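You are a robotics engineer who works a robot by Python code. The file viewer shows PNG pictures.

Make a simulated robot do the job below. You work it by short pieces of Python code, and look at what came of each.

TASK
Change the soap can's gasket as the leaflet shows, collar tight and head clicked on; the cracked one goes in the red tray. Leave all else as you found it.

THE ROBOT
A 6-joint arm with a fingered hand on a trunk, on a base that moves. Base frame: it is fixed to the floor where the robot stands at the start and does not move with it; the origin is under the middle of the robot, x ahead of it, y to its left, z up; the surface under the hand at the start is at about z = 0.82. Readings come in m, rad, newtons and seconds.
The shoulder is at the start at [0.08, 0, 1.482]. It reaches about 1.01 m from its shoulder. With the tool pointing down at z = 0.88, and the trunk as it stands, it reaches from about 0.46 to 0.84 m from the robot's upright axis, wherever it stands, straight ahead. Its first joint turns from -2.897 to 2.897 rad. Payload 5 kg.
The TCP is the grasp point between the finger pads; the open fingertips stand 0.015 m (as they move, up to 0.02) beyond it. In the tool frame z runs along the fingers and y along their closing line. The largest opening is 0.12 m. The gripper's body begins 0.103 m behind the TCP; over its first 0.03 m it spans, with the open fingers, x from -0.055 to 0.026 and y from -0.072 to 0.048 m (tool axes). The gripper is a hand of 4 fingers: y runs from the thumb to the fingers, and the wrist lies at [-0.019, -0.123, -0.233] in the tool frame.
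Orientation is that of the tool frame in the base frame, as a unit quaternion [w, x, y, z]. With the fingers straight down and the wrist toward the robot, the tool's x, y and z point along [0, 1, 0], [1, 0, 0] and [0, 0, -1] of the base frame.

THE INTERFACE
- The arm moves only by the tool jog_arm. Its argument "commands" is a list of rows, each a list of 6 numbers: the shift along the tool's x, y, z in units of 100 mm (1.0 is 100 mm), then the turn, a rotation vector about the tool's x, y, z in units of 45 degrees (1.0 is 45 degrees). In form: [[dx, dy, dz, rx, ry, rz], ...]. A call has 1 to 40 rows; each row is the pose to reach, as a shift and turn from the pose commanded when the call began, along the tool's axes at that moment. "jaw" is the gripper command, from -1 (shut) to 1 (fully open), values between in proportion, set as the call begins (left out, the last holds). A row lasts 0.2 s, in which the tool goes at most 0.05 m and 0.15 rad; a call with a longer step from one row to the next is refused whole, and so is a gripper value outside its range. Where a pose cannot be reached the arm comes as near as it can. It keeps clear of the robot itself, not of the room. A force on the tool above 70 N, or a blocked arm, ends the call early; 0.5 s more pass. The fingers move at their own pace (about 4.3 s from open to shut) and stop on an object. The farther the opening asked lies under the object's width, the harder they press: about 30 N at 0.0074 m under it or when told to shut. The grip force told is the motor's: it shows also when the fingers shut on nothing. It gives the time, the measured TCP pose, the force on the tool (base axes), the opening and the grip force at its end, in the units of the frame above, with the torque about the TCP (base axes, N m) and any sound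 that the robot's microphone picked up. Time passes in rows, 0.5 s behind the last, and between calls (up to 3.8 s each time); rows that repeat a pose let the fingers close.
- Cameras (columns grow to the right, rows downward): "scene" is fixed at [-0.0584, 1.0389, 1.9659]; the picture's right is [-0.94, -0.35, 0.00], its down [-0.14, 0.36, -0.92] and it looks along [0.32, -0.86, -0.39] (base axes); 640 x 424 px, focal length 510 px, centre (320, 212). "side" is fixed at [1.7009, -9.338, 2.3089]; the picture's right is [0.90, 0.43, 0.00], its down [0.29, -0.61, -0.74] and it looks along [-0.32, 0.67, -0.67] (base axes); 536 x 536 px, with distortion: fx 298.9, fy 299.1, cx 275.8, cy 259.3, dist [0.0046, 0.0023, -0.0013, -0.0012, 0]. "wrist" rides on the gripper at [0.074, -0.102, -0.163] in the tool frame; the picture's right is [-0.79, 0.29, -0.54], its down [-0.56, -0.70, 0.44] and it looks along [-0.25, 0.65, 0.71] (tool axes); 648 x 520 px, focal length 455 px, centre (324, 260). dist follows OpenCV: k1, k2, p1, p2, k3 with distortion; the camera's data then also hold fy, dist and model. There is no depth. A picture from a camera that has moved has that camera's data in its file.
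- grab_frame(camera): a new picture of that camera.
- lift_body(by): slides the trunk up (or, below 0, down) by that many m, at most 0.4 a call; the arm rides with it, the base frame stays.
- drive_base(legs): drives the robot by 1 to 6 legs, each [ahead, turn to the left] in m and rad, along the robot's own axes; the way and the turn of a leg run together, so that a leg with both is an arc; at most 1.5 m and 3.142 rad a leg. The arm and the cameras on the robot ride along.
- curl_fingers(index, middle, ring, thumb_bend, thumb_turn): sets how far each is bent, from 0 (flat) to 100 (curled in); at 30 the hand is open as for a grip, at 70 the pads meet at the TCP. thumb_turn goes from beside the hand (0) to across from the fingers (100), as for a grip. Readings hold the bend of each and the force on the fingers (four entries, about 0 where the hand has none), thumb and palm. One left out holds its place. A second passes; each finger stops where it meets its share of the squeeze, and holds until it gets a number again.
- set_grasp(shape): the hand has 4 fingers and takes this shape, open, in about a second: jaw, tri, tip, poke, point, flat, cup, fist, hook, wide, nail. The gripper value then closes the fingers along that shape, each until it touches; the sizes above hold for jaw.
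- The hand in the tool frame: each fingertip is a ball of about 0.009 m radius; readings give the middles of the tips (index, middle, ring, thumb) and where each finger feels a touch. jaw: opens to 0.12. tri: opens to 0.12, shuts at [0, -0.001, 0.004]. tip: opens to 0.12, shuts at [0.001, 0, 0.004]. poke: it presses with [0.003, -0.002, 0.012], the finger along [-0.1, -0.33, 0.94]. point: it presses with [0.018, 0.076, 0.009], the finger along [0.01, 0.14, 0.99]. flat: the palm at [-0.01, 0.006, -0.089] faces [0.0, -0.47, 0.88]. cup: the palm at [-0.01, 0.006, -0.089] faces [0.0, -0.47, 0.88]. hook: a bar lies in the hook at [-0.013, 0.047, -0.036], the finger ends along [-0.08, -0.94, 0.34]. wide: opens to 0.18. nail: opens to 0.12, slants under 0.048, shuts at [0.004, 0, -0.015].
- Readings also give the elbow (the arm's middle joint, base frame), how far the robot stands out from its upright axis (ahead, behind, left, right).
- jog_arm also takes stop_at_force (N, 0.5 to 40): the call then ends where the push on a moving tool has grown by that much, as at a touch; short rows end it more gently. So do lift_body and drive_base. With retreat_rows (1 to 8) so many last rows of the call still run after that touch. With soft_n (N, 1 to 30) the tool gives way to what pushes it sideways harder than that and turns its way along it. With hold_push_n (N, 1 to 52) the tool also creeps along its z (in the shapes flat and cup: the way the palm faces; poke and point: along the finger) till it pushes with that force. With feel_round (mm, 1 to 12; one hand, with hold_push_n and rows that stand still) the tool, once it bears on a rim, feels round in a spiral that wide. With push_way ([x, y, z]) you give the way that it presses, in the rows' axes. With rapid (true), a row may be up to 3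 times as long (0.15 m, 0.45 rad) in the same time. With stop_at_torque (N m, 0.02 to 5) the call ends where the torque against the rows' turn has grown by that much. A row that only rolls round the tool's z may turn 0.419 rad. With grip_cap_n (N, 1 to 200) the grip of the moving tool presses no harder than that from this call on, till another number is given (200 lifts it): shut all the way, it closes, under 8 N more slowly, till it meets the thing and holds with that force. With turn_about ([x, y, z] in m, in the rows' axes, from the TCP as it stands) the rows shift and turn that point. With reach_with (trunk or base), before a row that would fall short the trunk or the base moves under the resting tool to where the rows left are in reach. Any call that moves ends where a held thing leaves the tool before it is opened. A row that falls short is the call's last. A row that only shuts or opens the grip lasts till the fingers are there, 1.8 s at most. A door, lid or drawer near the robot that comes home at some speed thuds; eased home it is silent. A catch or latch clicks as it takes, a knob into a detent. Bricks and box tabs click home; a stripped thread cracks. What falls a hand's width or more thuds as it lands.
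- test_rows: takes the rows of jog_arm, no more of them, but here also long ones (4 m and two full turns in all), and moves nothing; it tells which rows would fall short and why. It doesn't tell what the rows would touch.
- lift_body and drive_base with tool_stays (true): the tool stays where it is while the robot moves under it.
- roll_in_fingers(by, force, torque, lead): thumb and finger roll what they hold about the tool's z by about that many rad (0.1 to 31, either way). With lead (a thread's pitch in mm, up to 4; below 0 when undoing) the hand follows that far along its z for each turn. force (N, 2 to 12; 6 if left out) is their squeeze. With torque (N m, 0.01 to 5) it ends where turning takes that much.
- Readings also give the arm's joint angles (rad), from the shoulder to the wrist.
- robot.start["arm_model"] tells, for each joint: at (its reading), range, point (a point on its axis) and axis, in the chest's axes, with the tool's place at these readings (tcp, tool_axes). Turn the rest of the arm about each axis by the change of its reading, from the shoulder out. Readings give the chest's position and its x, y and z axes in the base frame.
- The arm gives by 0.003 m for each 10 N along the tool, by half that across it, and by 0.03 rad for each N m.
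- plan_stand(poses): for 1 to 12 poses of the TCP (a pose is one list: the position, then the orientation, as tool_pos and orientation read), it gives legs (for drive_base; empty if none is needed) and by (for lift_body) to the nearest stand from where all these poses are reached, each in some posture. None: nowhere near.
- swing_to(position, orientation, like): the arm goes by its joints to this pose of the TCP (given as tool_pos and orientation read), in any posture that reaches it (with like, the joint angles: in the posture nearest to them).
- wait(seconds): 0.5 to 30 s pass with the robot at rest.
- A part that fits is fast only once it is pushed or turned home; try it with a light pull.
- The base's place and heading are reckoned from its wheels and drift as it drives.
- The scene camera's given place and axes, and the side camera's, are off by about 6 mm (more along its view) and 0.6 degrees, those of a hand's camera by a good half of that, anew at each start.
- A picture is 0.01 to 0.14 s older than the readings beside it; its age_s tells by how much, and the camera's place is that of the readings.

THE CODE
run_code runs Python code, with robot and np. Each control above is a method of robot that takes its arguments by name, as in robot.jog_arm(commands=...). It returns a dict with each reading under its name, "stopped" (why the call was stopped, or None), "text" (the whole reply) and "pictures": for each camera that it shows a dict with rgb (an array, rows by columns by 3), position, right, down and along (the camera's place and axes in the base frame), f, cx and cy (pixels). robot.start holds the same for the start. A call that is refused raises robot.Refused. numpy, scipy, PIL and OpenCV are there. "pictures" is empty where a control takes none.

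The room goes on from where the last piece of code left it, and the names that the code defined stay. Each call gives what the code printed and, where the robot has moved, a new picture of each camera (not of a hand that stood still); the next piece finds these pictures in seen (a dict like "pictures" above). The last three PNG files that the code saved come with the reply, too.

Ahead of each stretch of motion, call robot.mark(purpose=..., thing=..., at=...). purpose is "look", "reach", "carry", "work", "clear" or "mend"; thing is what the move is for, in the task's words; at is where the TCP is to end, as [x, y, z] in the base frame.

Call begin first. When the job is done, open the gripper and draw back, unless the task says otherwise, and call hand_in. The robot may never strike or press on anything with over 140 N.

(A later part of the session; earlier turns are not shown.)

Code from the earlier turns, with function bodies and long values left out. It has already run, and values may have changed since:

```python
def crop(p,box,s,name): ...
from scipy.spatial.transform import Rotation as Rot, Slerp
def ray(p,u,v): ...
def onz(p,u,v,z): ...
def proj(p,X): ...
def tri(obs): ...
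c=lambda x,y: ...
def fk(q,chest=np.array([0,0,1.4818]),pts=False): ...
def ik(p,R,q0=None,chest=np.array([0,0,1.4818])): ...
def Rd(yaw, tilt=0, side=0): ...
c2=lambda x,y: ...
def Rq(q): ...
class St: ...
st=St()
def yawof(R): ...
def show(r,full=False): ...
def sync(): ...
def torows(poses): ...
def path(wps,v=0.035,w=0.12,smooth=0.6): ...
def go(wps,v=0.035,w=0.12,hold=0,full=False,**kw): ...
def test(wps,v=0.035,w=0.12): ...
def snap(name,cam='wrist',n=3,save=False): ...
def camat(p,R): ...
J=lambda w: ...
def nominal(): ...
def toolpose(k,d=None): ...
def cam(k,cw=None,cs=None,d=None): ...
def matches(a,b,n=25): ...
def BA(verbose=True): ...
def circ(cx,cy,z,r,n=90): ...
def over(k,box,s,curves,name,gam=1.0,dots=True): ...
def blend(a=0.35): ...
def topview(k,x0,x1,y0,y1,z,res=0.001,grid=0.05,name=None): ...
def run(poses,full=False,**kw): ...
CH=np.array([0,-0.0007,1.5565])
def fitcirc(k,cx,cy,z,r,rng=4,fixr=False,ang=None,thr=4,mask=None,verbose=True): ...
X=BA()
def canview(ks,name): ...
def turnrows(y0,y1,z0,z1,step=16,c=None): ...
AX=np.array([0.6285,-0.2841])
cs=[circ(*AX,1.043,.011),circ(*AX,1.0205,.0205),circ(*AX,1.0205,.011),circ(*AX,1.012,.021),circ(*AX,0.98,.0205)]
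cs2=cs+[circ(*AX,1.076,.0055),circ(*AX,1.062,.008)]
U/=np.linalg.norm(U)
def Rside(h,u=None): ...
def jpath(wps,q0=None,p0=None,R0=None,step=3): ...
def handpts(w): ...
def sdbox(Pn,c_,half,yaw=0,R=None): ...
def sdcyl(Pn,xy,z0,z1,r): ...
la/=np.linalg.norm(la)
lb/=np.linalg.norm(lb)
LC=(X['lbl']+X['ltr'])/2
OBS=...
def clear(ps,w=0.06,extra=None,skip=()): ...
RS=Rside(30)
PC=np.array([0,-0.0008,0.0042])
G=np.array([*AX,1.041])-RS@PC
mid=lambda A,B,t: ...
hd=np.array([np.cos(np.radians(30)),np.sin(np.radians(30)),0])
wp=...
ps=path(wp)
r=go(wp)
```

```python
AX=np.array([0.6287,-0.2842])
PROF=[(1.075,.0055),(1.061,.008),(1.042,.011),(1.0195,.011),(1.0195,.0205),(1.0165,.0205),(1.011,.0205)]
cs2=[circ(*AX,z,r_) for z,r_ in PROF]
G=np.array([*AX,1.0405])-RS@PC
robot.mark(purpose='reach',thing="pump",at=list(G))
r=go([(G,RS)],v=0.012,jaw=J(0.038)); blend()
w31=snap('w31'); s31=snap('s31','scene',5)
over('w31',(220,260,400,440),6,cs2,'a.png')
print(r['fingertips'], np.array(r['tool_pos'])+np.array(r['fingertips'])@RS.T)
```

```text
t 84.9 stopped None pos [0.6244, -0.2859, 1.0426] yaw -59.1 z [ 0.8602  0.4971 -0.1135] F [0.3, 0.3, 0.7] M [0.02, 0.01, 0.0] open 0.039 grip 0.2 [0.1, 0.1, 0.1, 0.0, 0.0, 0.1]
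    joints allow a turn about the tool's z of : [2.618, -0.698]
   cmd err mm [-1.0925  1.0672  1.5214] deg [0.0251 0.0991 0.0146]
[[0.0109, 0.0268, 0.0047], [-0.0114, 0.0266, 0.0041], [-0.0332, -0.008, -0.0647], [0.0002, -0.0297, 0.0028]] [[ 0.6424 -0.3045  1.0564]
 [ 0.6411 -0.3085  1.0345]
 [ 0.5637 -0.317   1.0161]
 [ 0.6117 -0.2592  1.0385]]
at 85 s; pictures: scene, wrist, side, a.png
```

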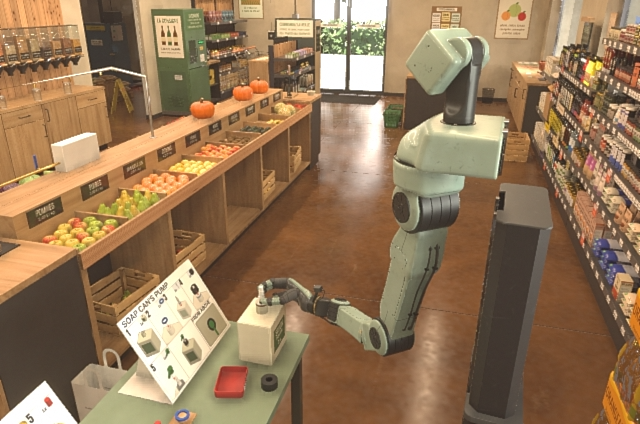

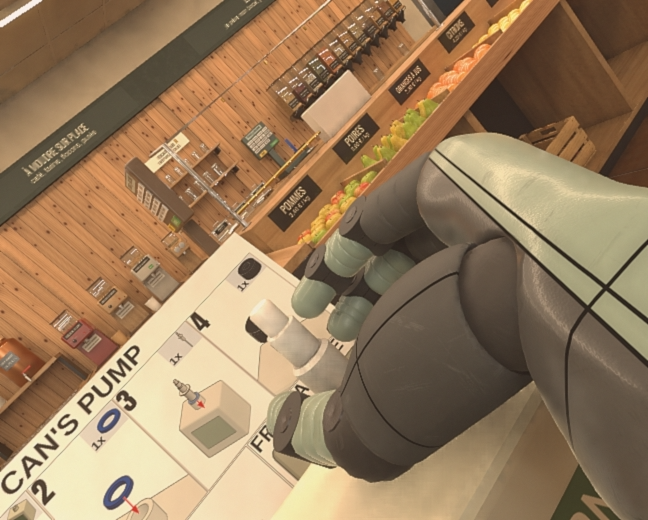

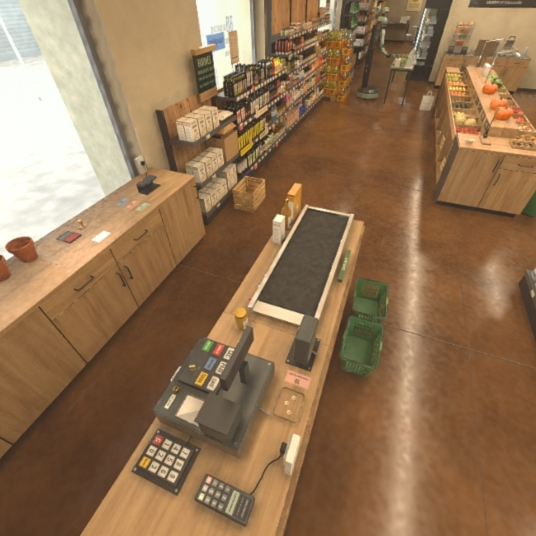

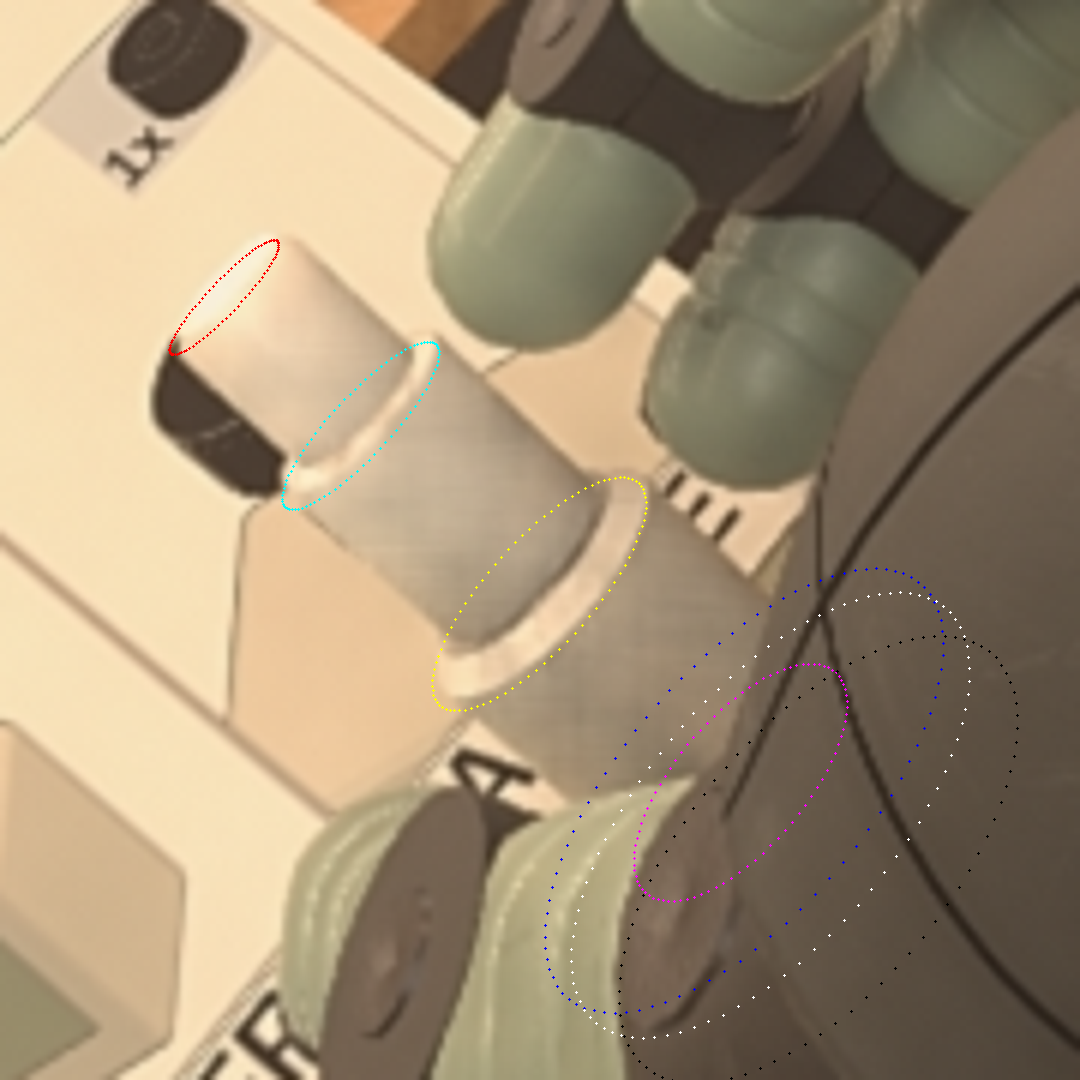

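```python
r=run([(st.p,st.R)]*2,jaw=-1,grip_cap_n=16,full=True)
w32=snap('w32'); s32=snap('s32','scene',5)
over('w32',(220,260,400,440),6,cs2,'a.png'); over('s32',(235,265,320,330),12,cs2,'b.png')
```

```text
time: 87.0
tool_pos: [0.6244, -0.2862, 1.0431]
orientation: [-0.128, 0.706, 0.241, 0.654]
ft_force: [1.0, -1.7, 1.3]
mean force: [0.45, -0.37, 0.58]
moment: [-0.01, -0.01, 0.0]
opening: 0.0134
finger_force: 16.1
shape: tri
bend: [66.0, 66.0, 100.0, 63.0, 100.0]
finger forces: [7.6, 7.7, 0.0, 0.0, 14.0, 0.1]
fingertips: [[0.0105, 0.0127, 0.0046], [-0.0113, 0.0143, 0.0051], [-0.033, -0.0071, -0.0736], [0.0006, -0.0202, 0.0029]]
touch: [[0.0119, 0.0072, 0.005], [-0.0115, 0.0079, 0.0054], -, [0.0, -0.0126, 0.004]]
joint angles: [0.819, 0.134, 0.0, 1.175, 1.852, -0.738, -0.557]
elbow: [0.1427, -0.0685, 1.1591]
joints allow a turn about the tool's z of: [2.618, -0.698]
trunk travel left (down, up): [-0.835, 0.005]
robot x, y, heading: [-0.0006, -0.0011, -0.002]
stands out: [0.65, 0.296, 0.338, 0.386]
chest position: [0.0001, -0.0001, 1.556]
chest axes: [[1.0, 0.0, 0.0], [0.0, 1.0, 0.0001], [0.0, -0.0001, 1.0]]
   cmd err mm [-0.7101  0.3937  1.4889] deg [-0.0369 -0.0441 -0.0801]
at 87 s; pictures: scene, wrist, side, a.png, b.png
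```

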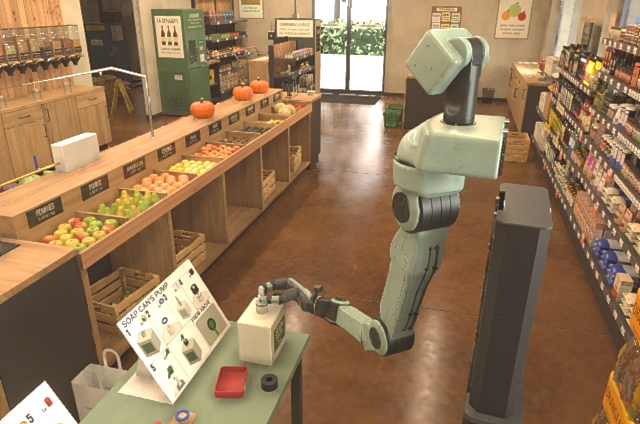

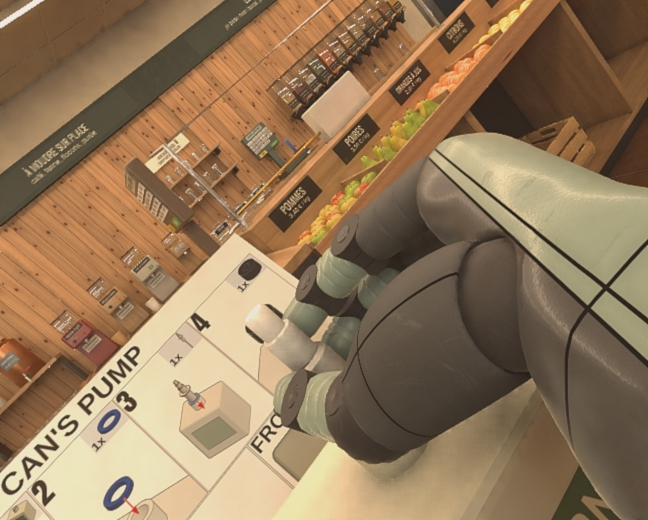

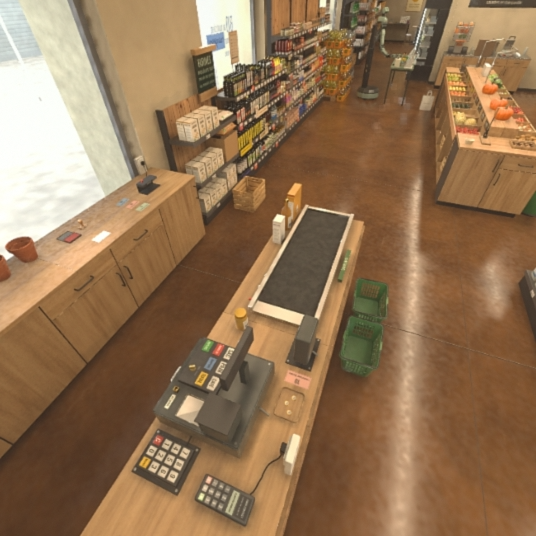

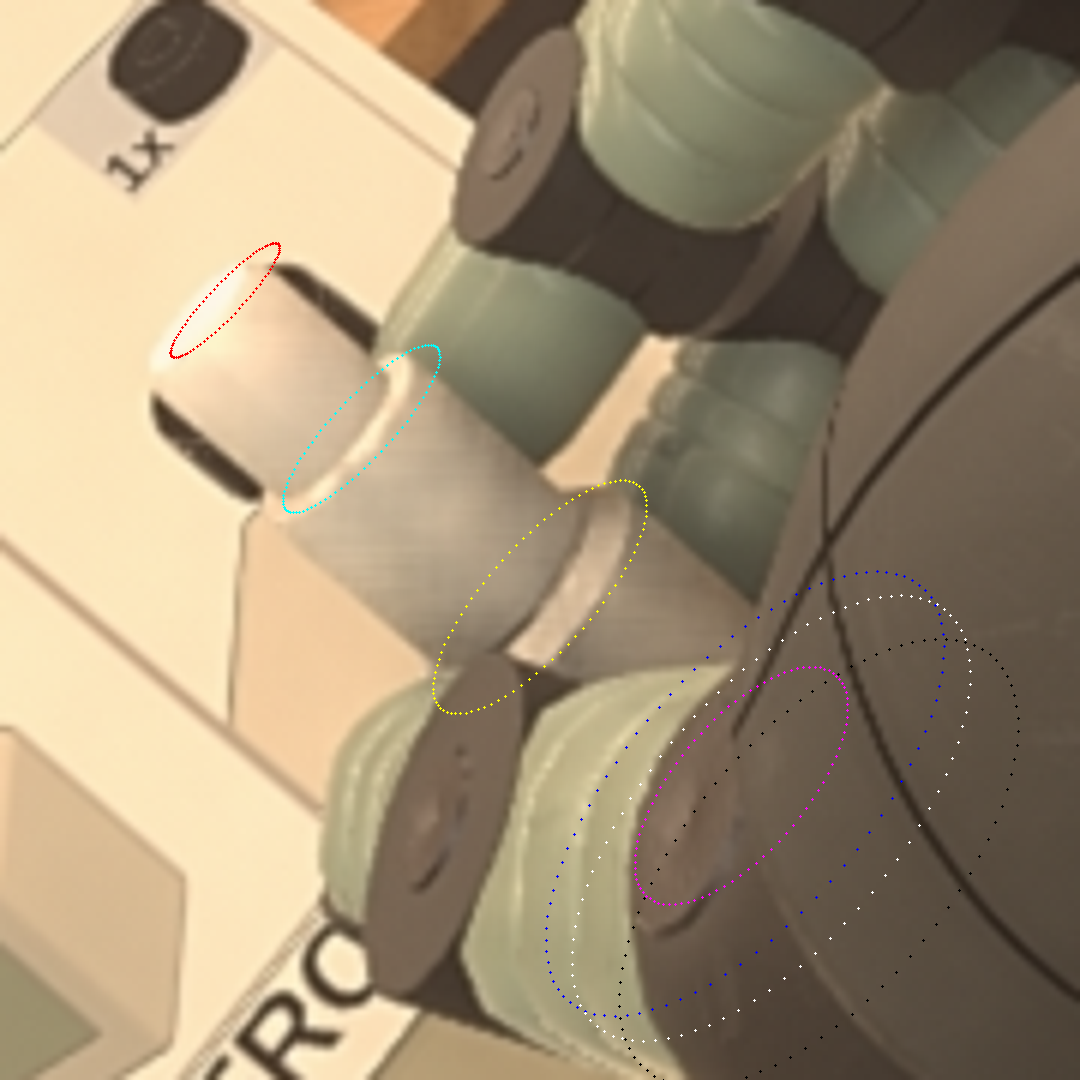

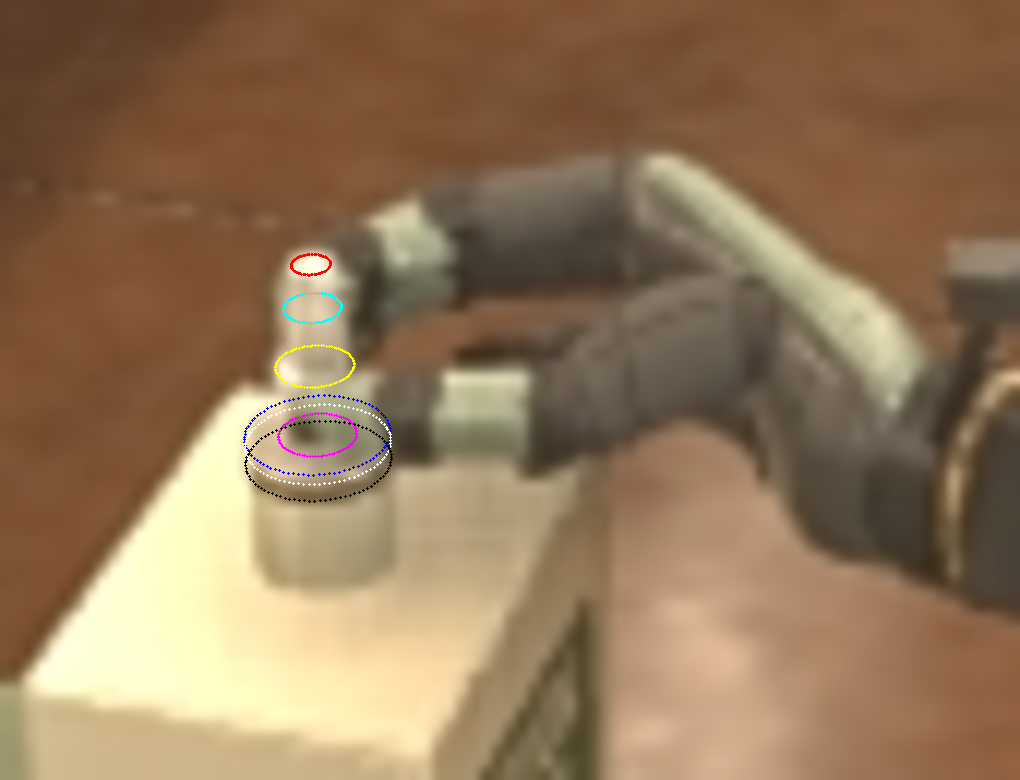

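```python
def circ3(c_,u,r_,n=90):
    u=np.array(u)/np.linalg.norm(u);a=np.cross(u,[0.3,0.5,0.81]);a/=np.linalg.norm(a);b=np.cross(u,a);t=np.linspace(0,2*np.pi,n)
    return c_+r_*(np.outer(np.cos(t),a)+np.outer(np.sin(t),b))
def toolcam(k):
    C=dict(cam(k));pp,R=toolpose(k)
    for a in ('right','down','along'): C[a]=R.T@C[a]
    C['position']=R.T@(C['position']-pp);return C
TC=toolcam('w31');pp,R=toolpose('w31')
out=[]
for z,d in [(1.075,(-24,24)),(1.061,(-21,19)),(1.042,(-14,12))]:
    a=R.T@(np.array([*AX,z])-pp);uv=proj(TC,a)+np.array(d)/6
    o,dd=ray(TC,*uv);b=o+dd*(a[2]-o[2])/dd[2];print(a,b);out.append(b)
print((out[0]-out[2])/np.linalg.norm(out[0]-out[2]))
def pumpcurves(k,pc,u,h0,prof=PROF):
    pp,R=toolpose(k);u=np.array(u)/np.linalg.norm(u)
    return [circ3(pp+R@(pc+u*(z-h0)),R@u,r_) for z,r_ in prof]
U1=np.array([1,0.085,-0.114]);U1/=np.linalg.norm(U1);PC1=np.array([0,-0.0018,0.0046]);H1=1.0422
over('w32',(220,260,400,440),6,pumpcurves('w32',PC1,U1,H1),'a.png')
```

```text
[0.033  0.0046 0.0007] [0.0337 0.0018 0.0007]
[0.0192 0.0027 0.0022] [0.0201 0.0004 0.0022]
[0.0005 0.0002 0.0044] [ 0.0012 -0.0013  0.0044]
[ 0.989   0.0949 -0.1134]
at 87 s; pictures: a.png
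```

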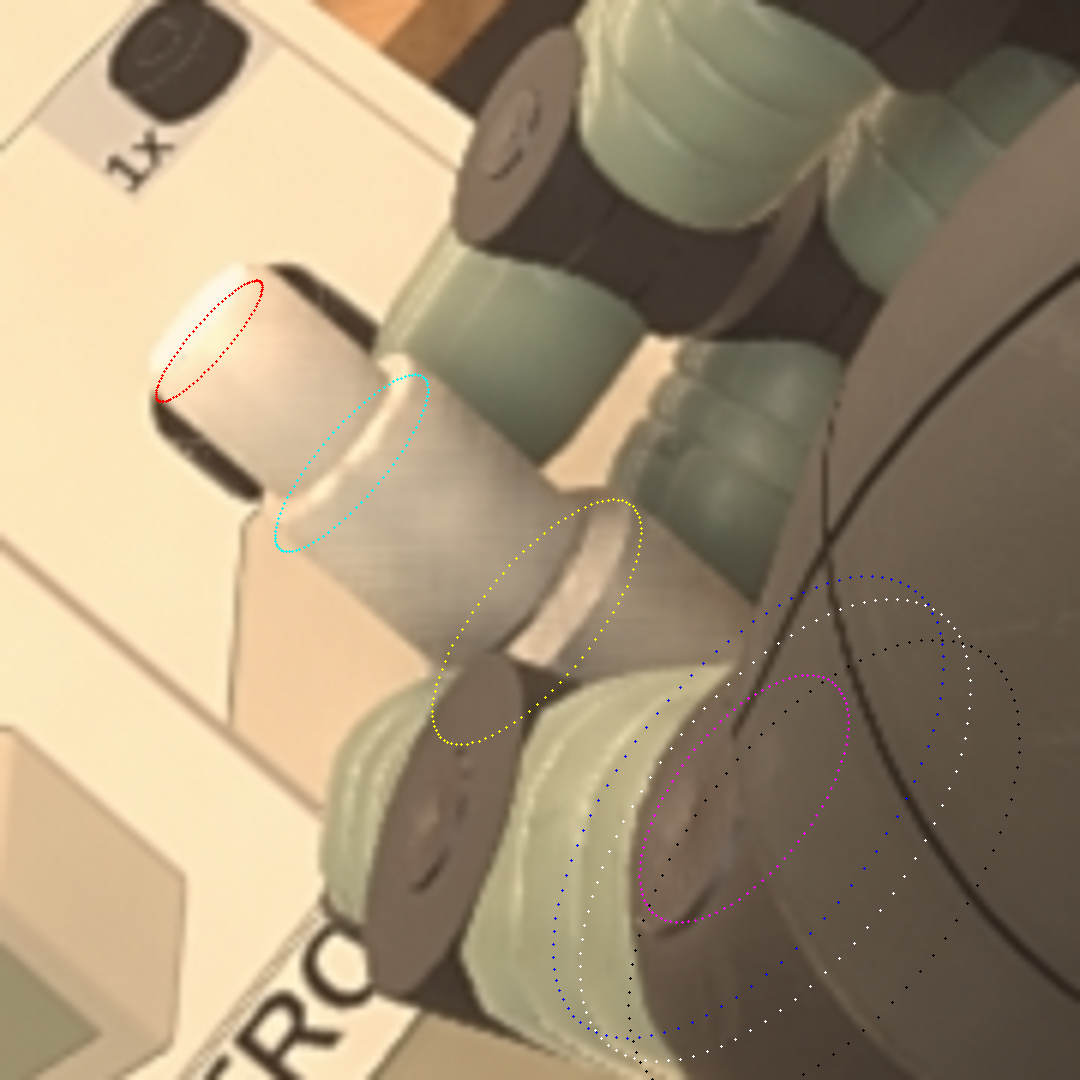

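```python
U1=np.array([0.989,0.093,-0.113]);U1/=np.linalg.norm(U1);PC1=np.array([0,-0.0014,0.0045]);H1=1.041
st.p=toolpose('w32')[0].copy()
RS1=Rside(30,U1);G1=np.array([*AX,H1])-RS1@PC1
robot.mark(purpose='carry',thing="pump",at=[0.61,0.06,0.846])
ps=[(0.5*(st.p+G1)+[0,0,0.003],mid(st.R,RS1,.5))]+[(G1+[0,0,dz],RS1) for dz in np.arange(0.007,0.075,0.005)]
r=run(ps,stop_at_force=5)
w33=snap('w33'); s33=snap('s33','scene',5)
PROF2=PROF[:-1]+[(0.975,.012),(0.93,.004),(0.90,.004),(0.87,.004)]
over('w33',(220,260,648,520),3,pumpcurves('w33',PC1,U1,H1,PROF2),'a.png'); over('s33',(235,255,320,330),12,pumpcurves('s33',PC1,U1,H1,PROF2),'b.png')
```

```text
t 90.4 stopped None pos [0.6263, -0.2869, 1.114] yaw -59.4 z [ 0.8608  0.4957 -0.1155] F [0.4, 0.2, -0.3] M [0.0, -0.01, -0.01] open 0.0135 grip 16.1 [7.5, 7.6, 0.1, 0.0, 15.0, 0.0]
    touch : [[0.012, 0.0071, 0.005], [-0.0114, 0.0084, 0.0043], None, [0.0003, -0.0126, 0.0037]]
    joints allow a turn about the tool's z of : [2.967, -1.222]
   cmd err mm [0.7624 0.7353 0.3612] deg [-0.2874 -0.0043 -0.0364]
at 90 s; pictures: scene, wrist, side, a.png, b.png
```

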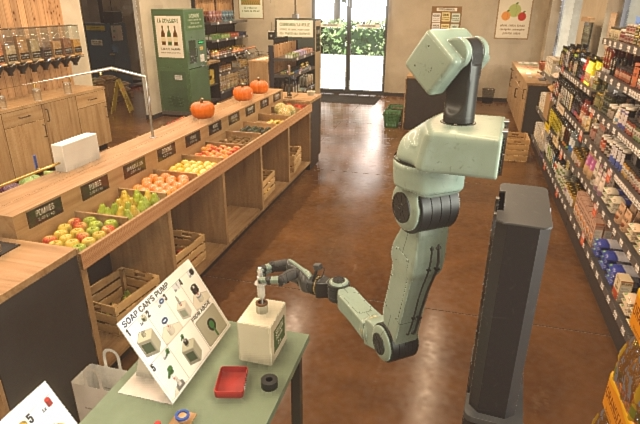

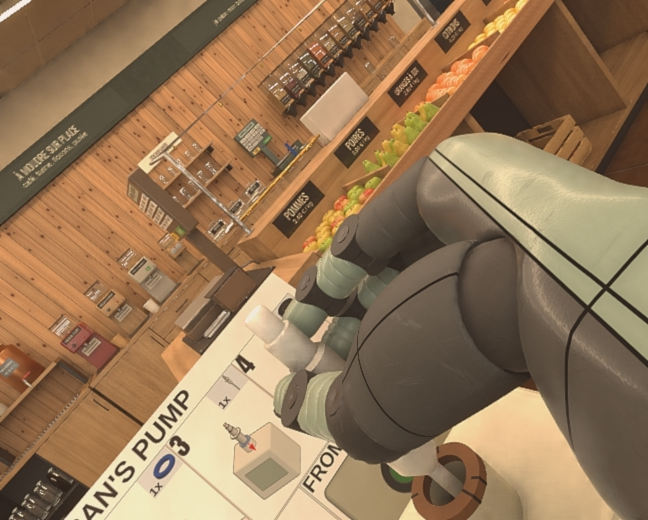

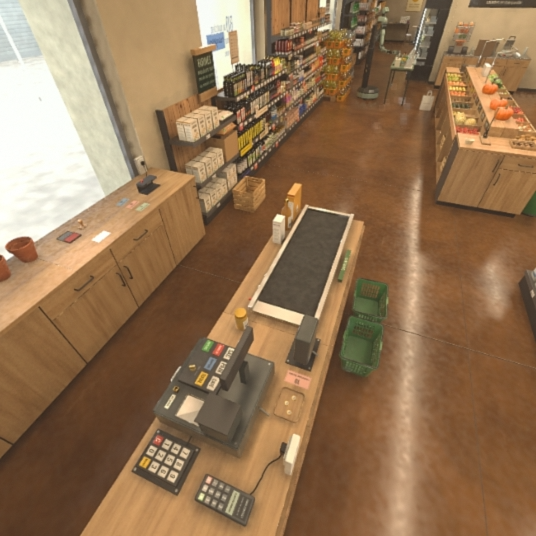

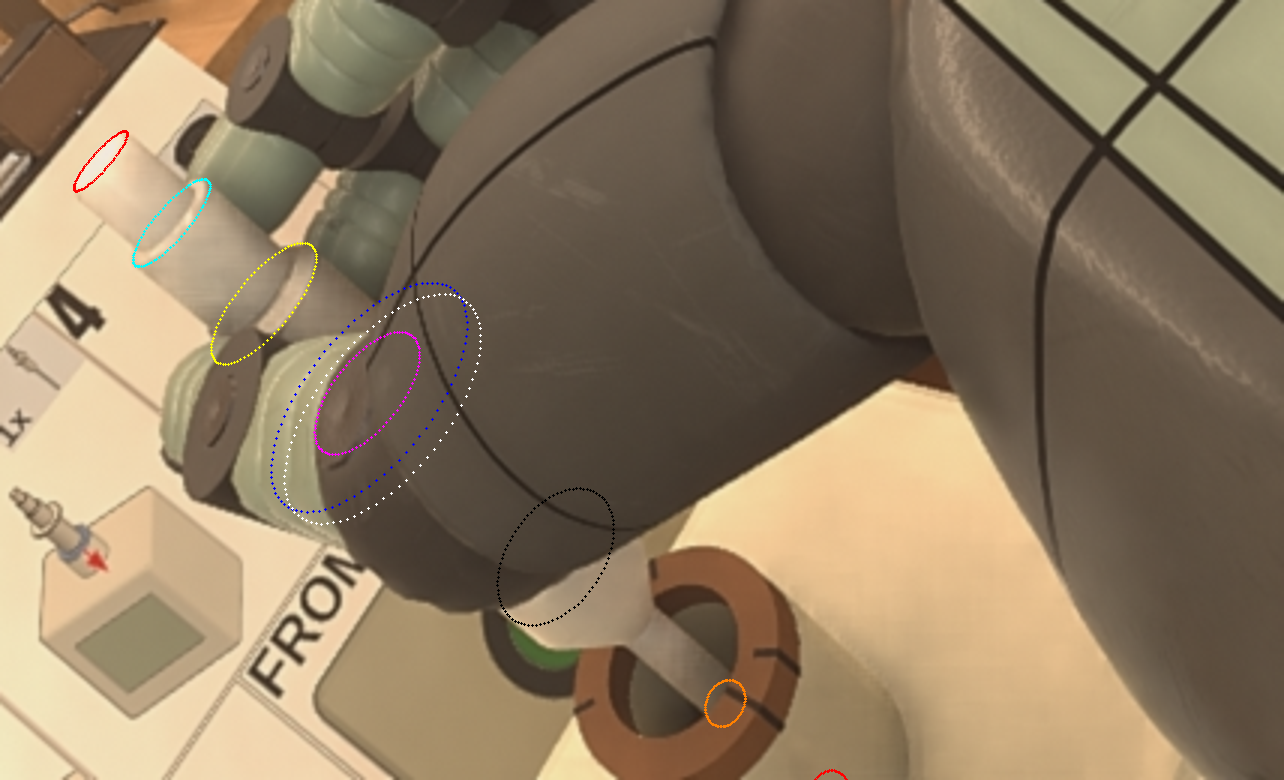

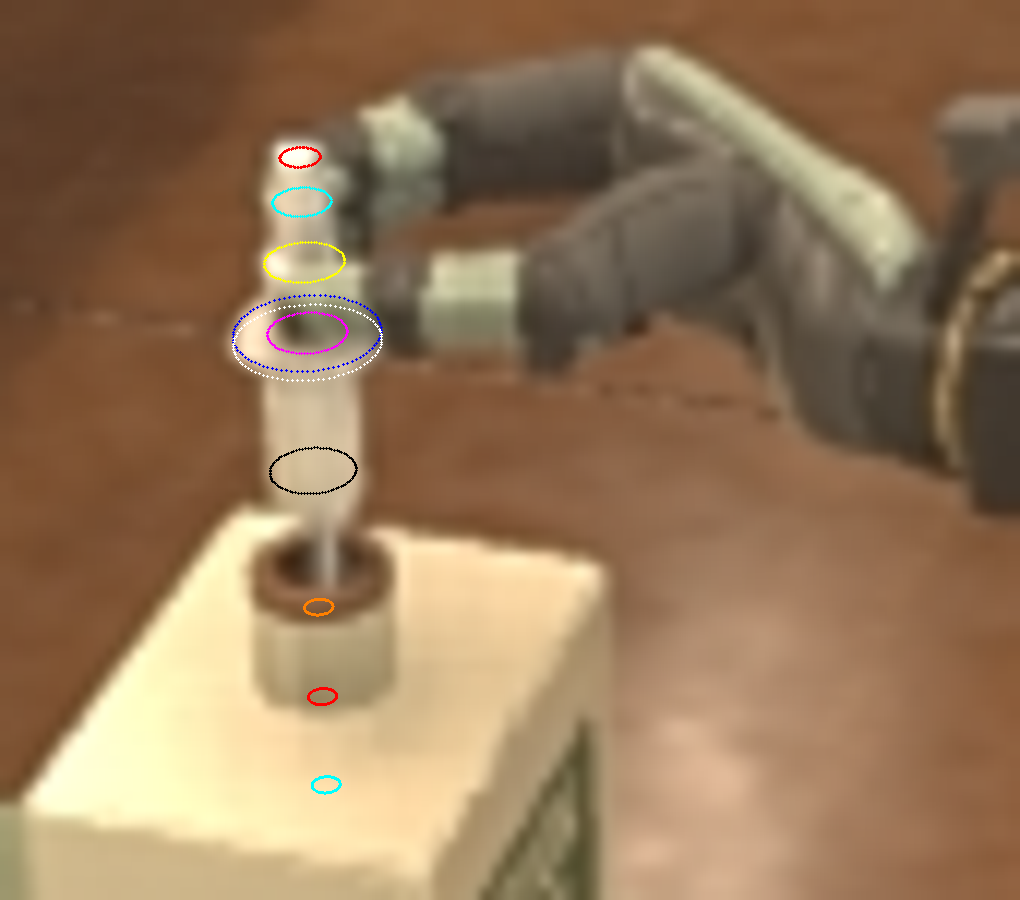

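```python
blend()
r=go([(G1+[0,0,0.165],RS1)],v=0.014); blend()
w34=snap('w34'); s34=snap('s34','scene',5)
PROF2=PROF[:-1]+[(0.968,.012),(0.955,.004),(0.90,.004),(0.87,.004)]
over('w34',(220,260,648,520),3,pumpcurves('w34',PC1,U1,H1,PROF2),'a.png'); over('s34',(235,230,300,320),12,pumpcurves('s34',PC1,U1,H1,PROF2),'b.png')
```

```text
t 92.5 stopped None pos [0.6268, -0.2879, 1.2064] yaw -59.4 z [ 0.8609  0.4953 -0.1167] F [-0.3, -0.2, -1.5] M [0.01, -0.01, 0.01] open 0.0135 grip 15.8 [7.5, 7.5, 0.0, 0.1, 15.1, 0.0]
    touch : [[0.0115, 0.0071, 0.0043], [-0.0107, 0.0084, 0.0049], None, [-0.0001, -0.0133, 0.0037]]
    joints allow a turn about the tool's z of : [2.269, -2.443]
   cmd err mm [ 1.2624 -0.2647 -0.2388] deg [-0.3035  0.0702 -0.0624]
at 93 s; pictures: scene, wrist, side, a.png, b.png
```

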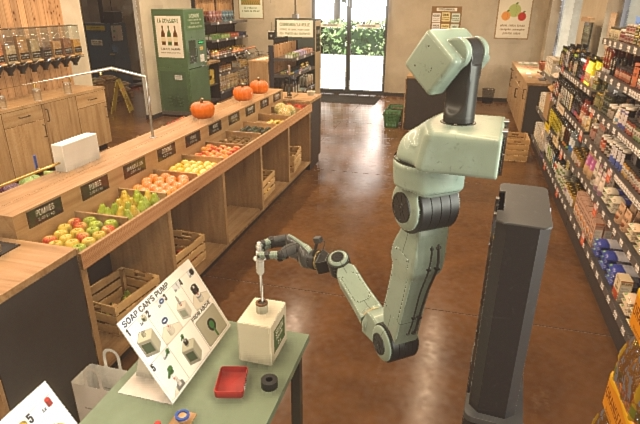

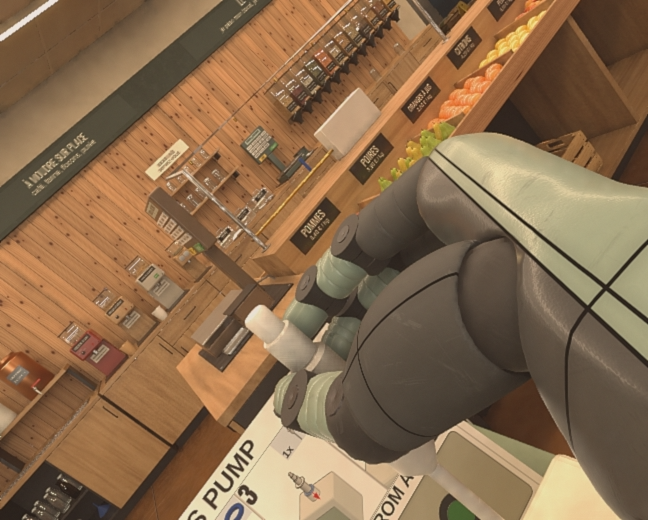

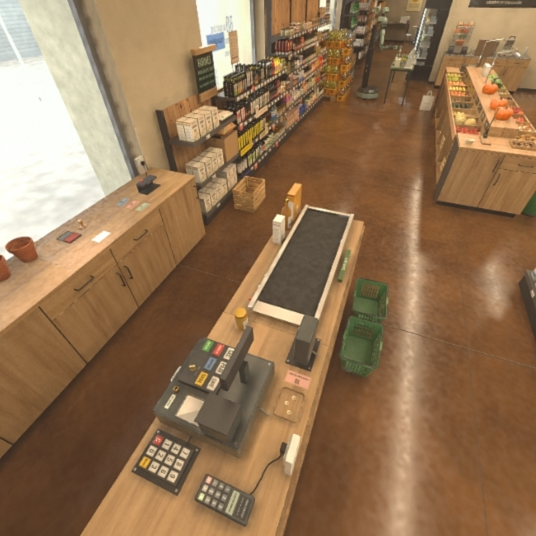

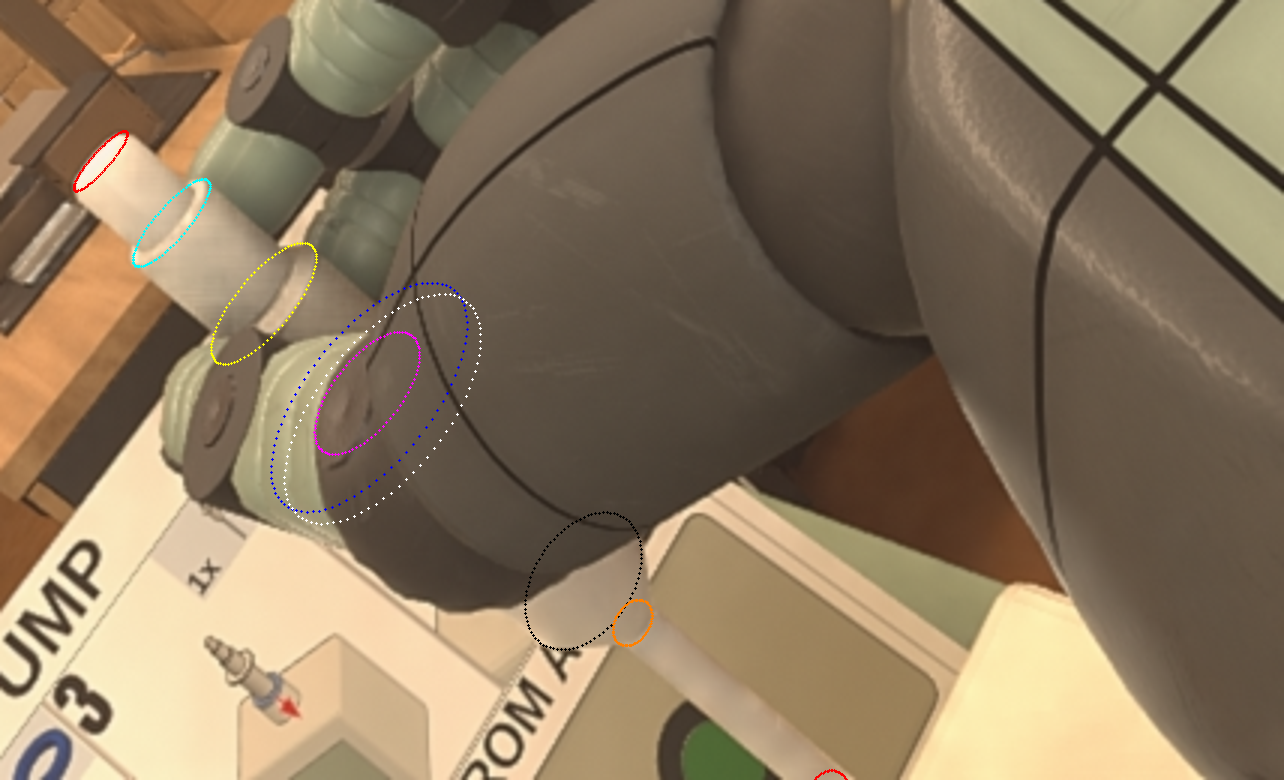

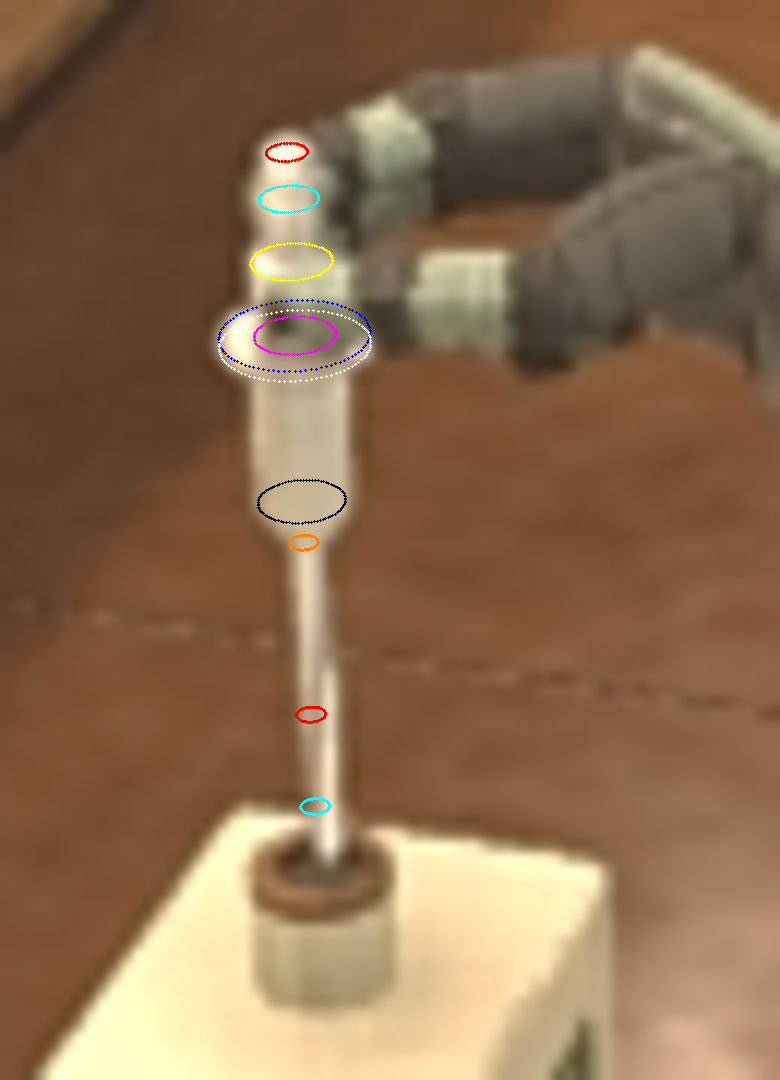

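```python
r=go([(G1+[0,0,0.21],RS1)],v=0.02); blend()
w35=snap('w35'); s35=snap('s35','scene',5)
PROF2=PROF[:-1]+[(0.968,.012),(0.955,.004),(0.90,.004),(0.85,.004)]
over('s35',(235,215,300,320),11,pumpcurves('s35',PC1,U1,H1,PROF2),'b.png')
```

```text
t 93.7 stopped None pos [0.6249, -0.2883, 1.2522] yaw -59.4 z [ 0.8609  0.4955 -0.116 ] F [-0.8, -0.9, -0.6] M [0.04, 0.0, -0.03] open 0.0135 grip 16.2 [7.5, 7.5, 0.0, 0.0, 15.0, 0.0]
    touch : [[0.0127, 0.007, 0.0048], [-0.0112, 0.0076, 0.0051], None, [0.0004, -0.0123, 0.0045]]
    joints allow a turn about the tool's z of : [1.92, -2.618]
   cmd err mm [-0.6376 -0.6647  0.5612] deg [-0.1476  0.1124 -0.0692]
at 94 s; pictures: scene, wrist, side, b.png
```

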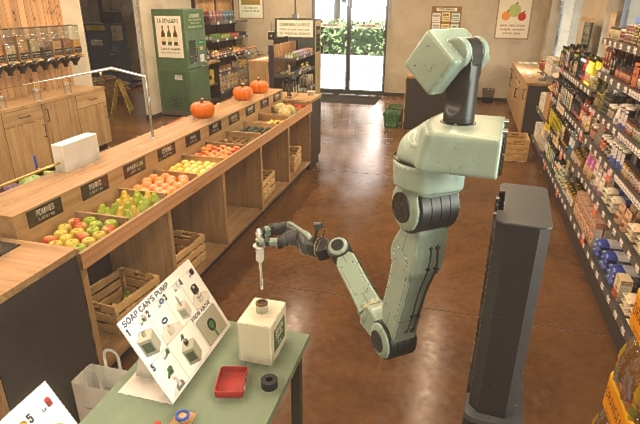

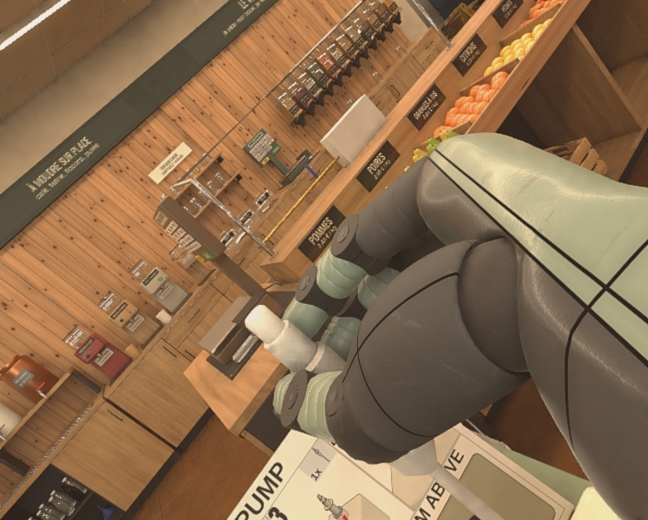

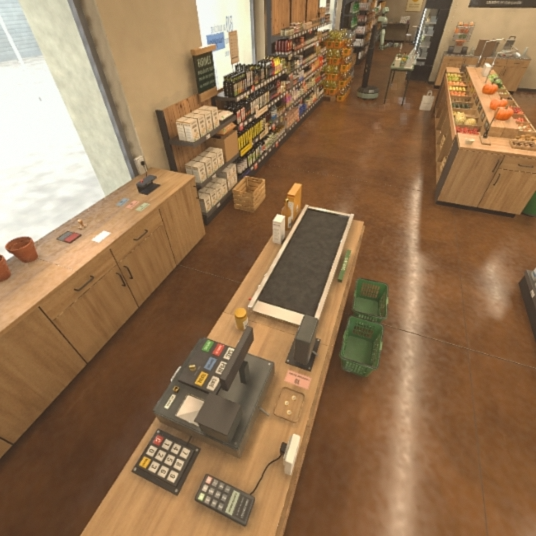

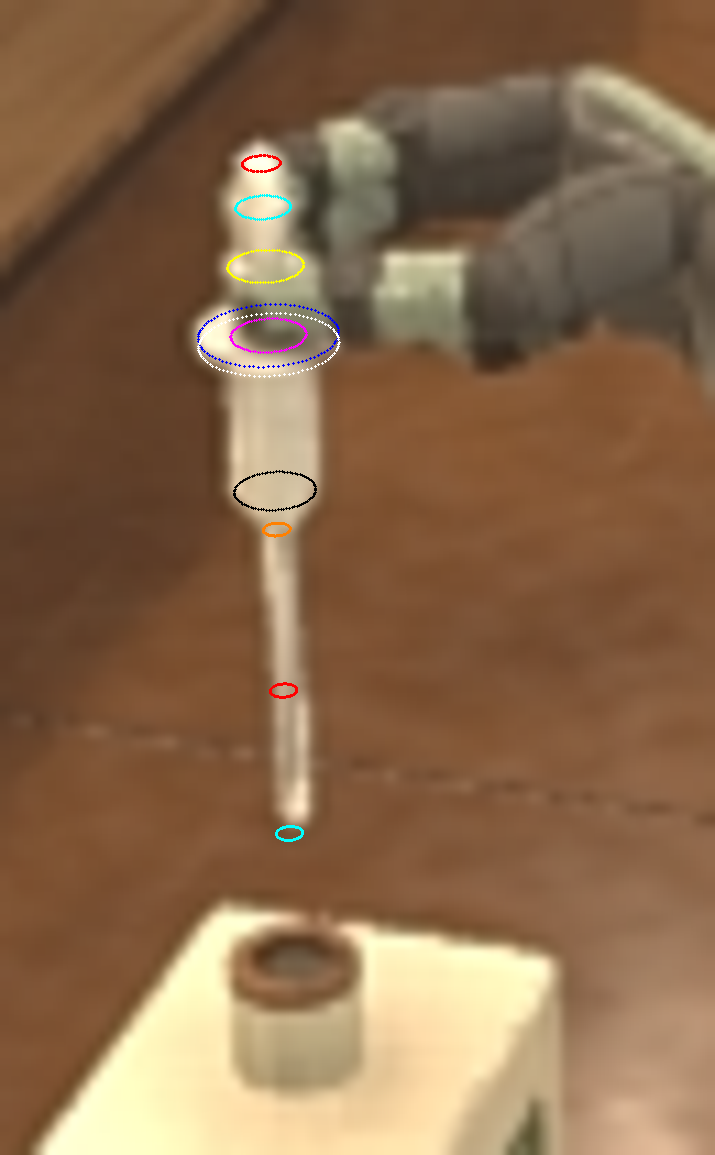

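```python
def Rlay(hdg,tilt,u):
    zt=np.array([0,0,1.])-u*u[2];zt/=np.linalg.norm(zt)
    A=np.array([zt,np.cross(u,zt),u]).T
    h,t=np.radians([hdg,tilt]);uw=np.array([np.cos(h)*np.cos(t),np.sin(h)*np.cos(t),np.sin(t)])
    zw=np.array([0,0,-1.])+uw*uw[2];zw/=np.linalg.norm(zw)
    return np.array([zw,np.cross(uw,zw),uw]).T@A.T
def pumppts(pc,u,h0): return np.array([[*(pc+u*(z-h0)),r_] for z,r_ in [(1.07,.006),(1.05,.008),(1.018,.0205),(1.0,.012),(.97,.012),(.94,.0045),(.92,.0045),(.9,.0045),(.88,.0045),(.859,.0045)]])
RL=Rlay(48,5.3,U1);print(yawof(RL),RL[:,2])
GL=np.array([0.62,0.065,0.82+0.0205+0.0022])-RL@PC1
wp=[([0.62,-0.17,1.235],mid(RS1,RL,0.22)),([0.62,0.05,1.02],mid(RS1,RL,0.9)),(GL+[0,0,0.09],RL),(GL+[0,0,0.015],RL)]
ps=path(wp);clear(ps,0.02,pumppts(PC1,U1,H1),skip=('pump',));test(wp)
```

```text
-36.62917509017002 [-0.0139 -0.0154 -0.9998]
19 rows; ik err 0.0000 dq 0.14 {'table': (0.015, 18, 66), 'can': (0.056, 6, 73), 'neck': (0.041, 1, 73), 'collar': (0.033, 18, 73), 'head': (0.051, 18, 24), 'tray': (0.041, 18, 70), 'stand': (0.037, 18, 0)}
every row is in reach
fingertips at the last pose, as now bent (base frame): [[0.638, 0.066, 0.858], [0.625, 0.047, 0.859], [0.598, 0.043, 0.942], [0.605, 0.077, 0.861]]
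at 94 s; pictures: scene, wrist, side
```

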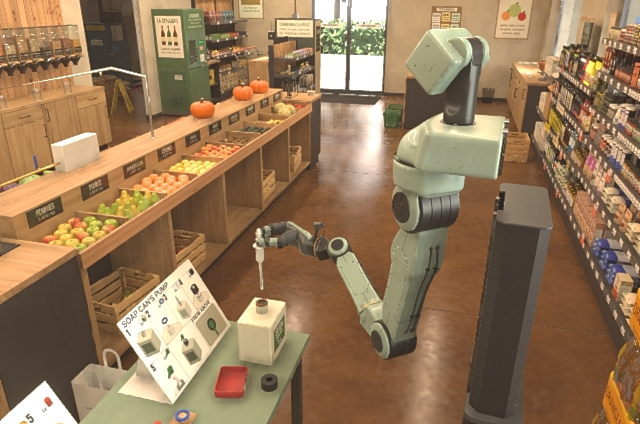

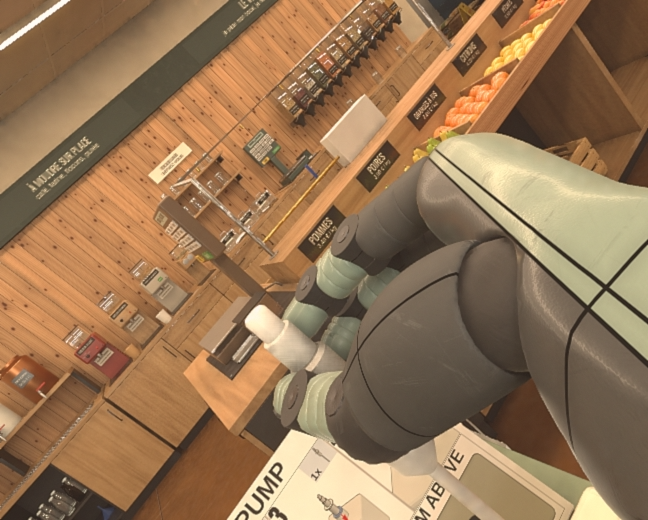

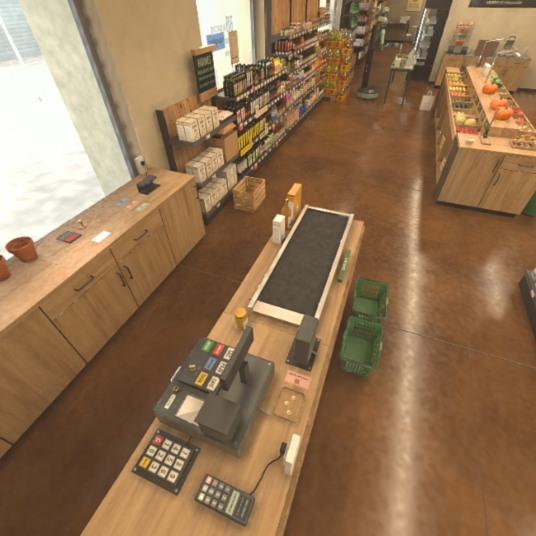

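```python
robot.mark(purpose='carry',thing="pump",at=list(GL))
r=go(wp,v=0.03,w=0.1); blend()
w36=snap('w36'); s36=snap('s36','scene',5)
PROF2=PROF[:-1]+[(0.968,.012),(0.955,.0045),(0.90,.0045),(0.856,.0045)]
over('w36',(220,260,648,520),3,pumpcurves('w36',PC1,U1,H1,PROF2),'a.png'); over('s36',(180,350,300,424),10,pumpcurves('s36',PC1,U1,H1,PROF2),'b.png')
```

```text
t 98.6 stopped None pos [0.6215, 0.0658, 0.8643] yaw -36.6 z [-0.0098 -0.0072 -0.9999] F [0.1, -0.8, -0.1] M [0.02, -0.02, 0.02] open 0.0141 grip 16.1 [7.0, 8.3, 0.0, 0.0, 15.3, 0.1]
    touch : [[0.011, 0.0063, 0.0054], [-0.0101, 0.0088, 0.0042], None, [0.0, -0.0132, 0.0027]]
    joints allow a turn about the tool's z of : [1.222, -2.443]
   cmd err mm [0.314  1.5658 2.1037] deg [ 0.4729 -0.2329  0.013 ]
at 99 s; pictures: scene, wrist, side, a.png, b.png
```

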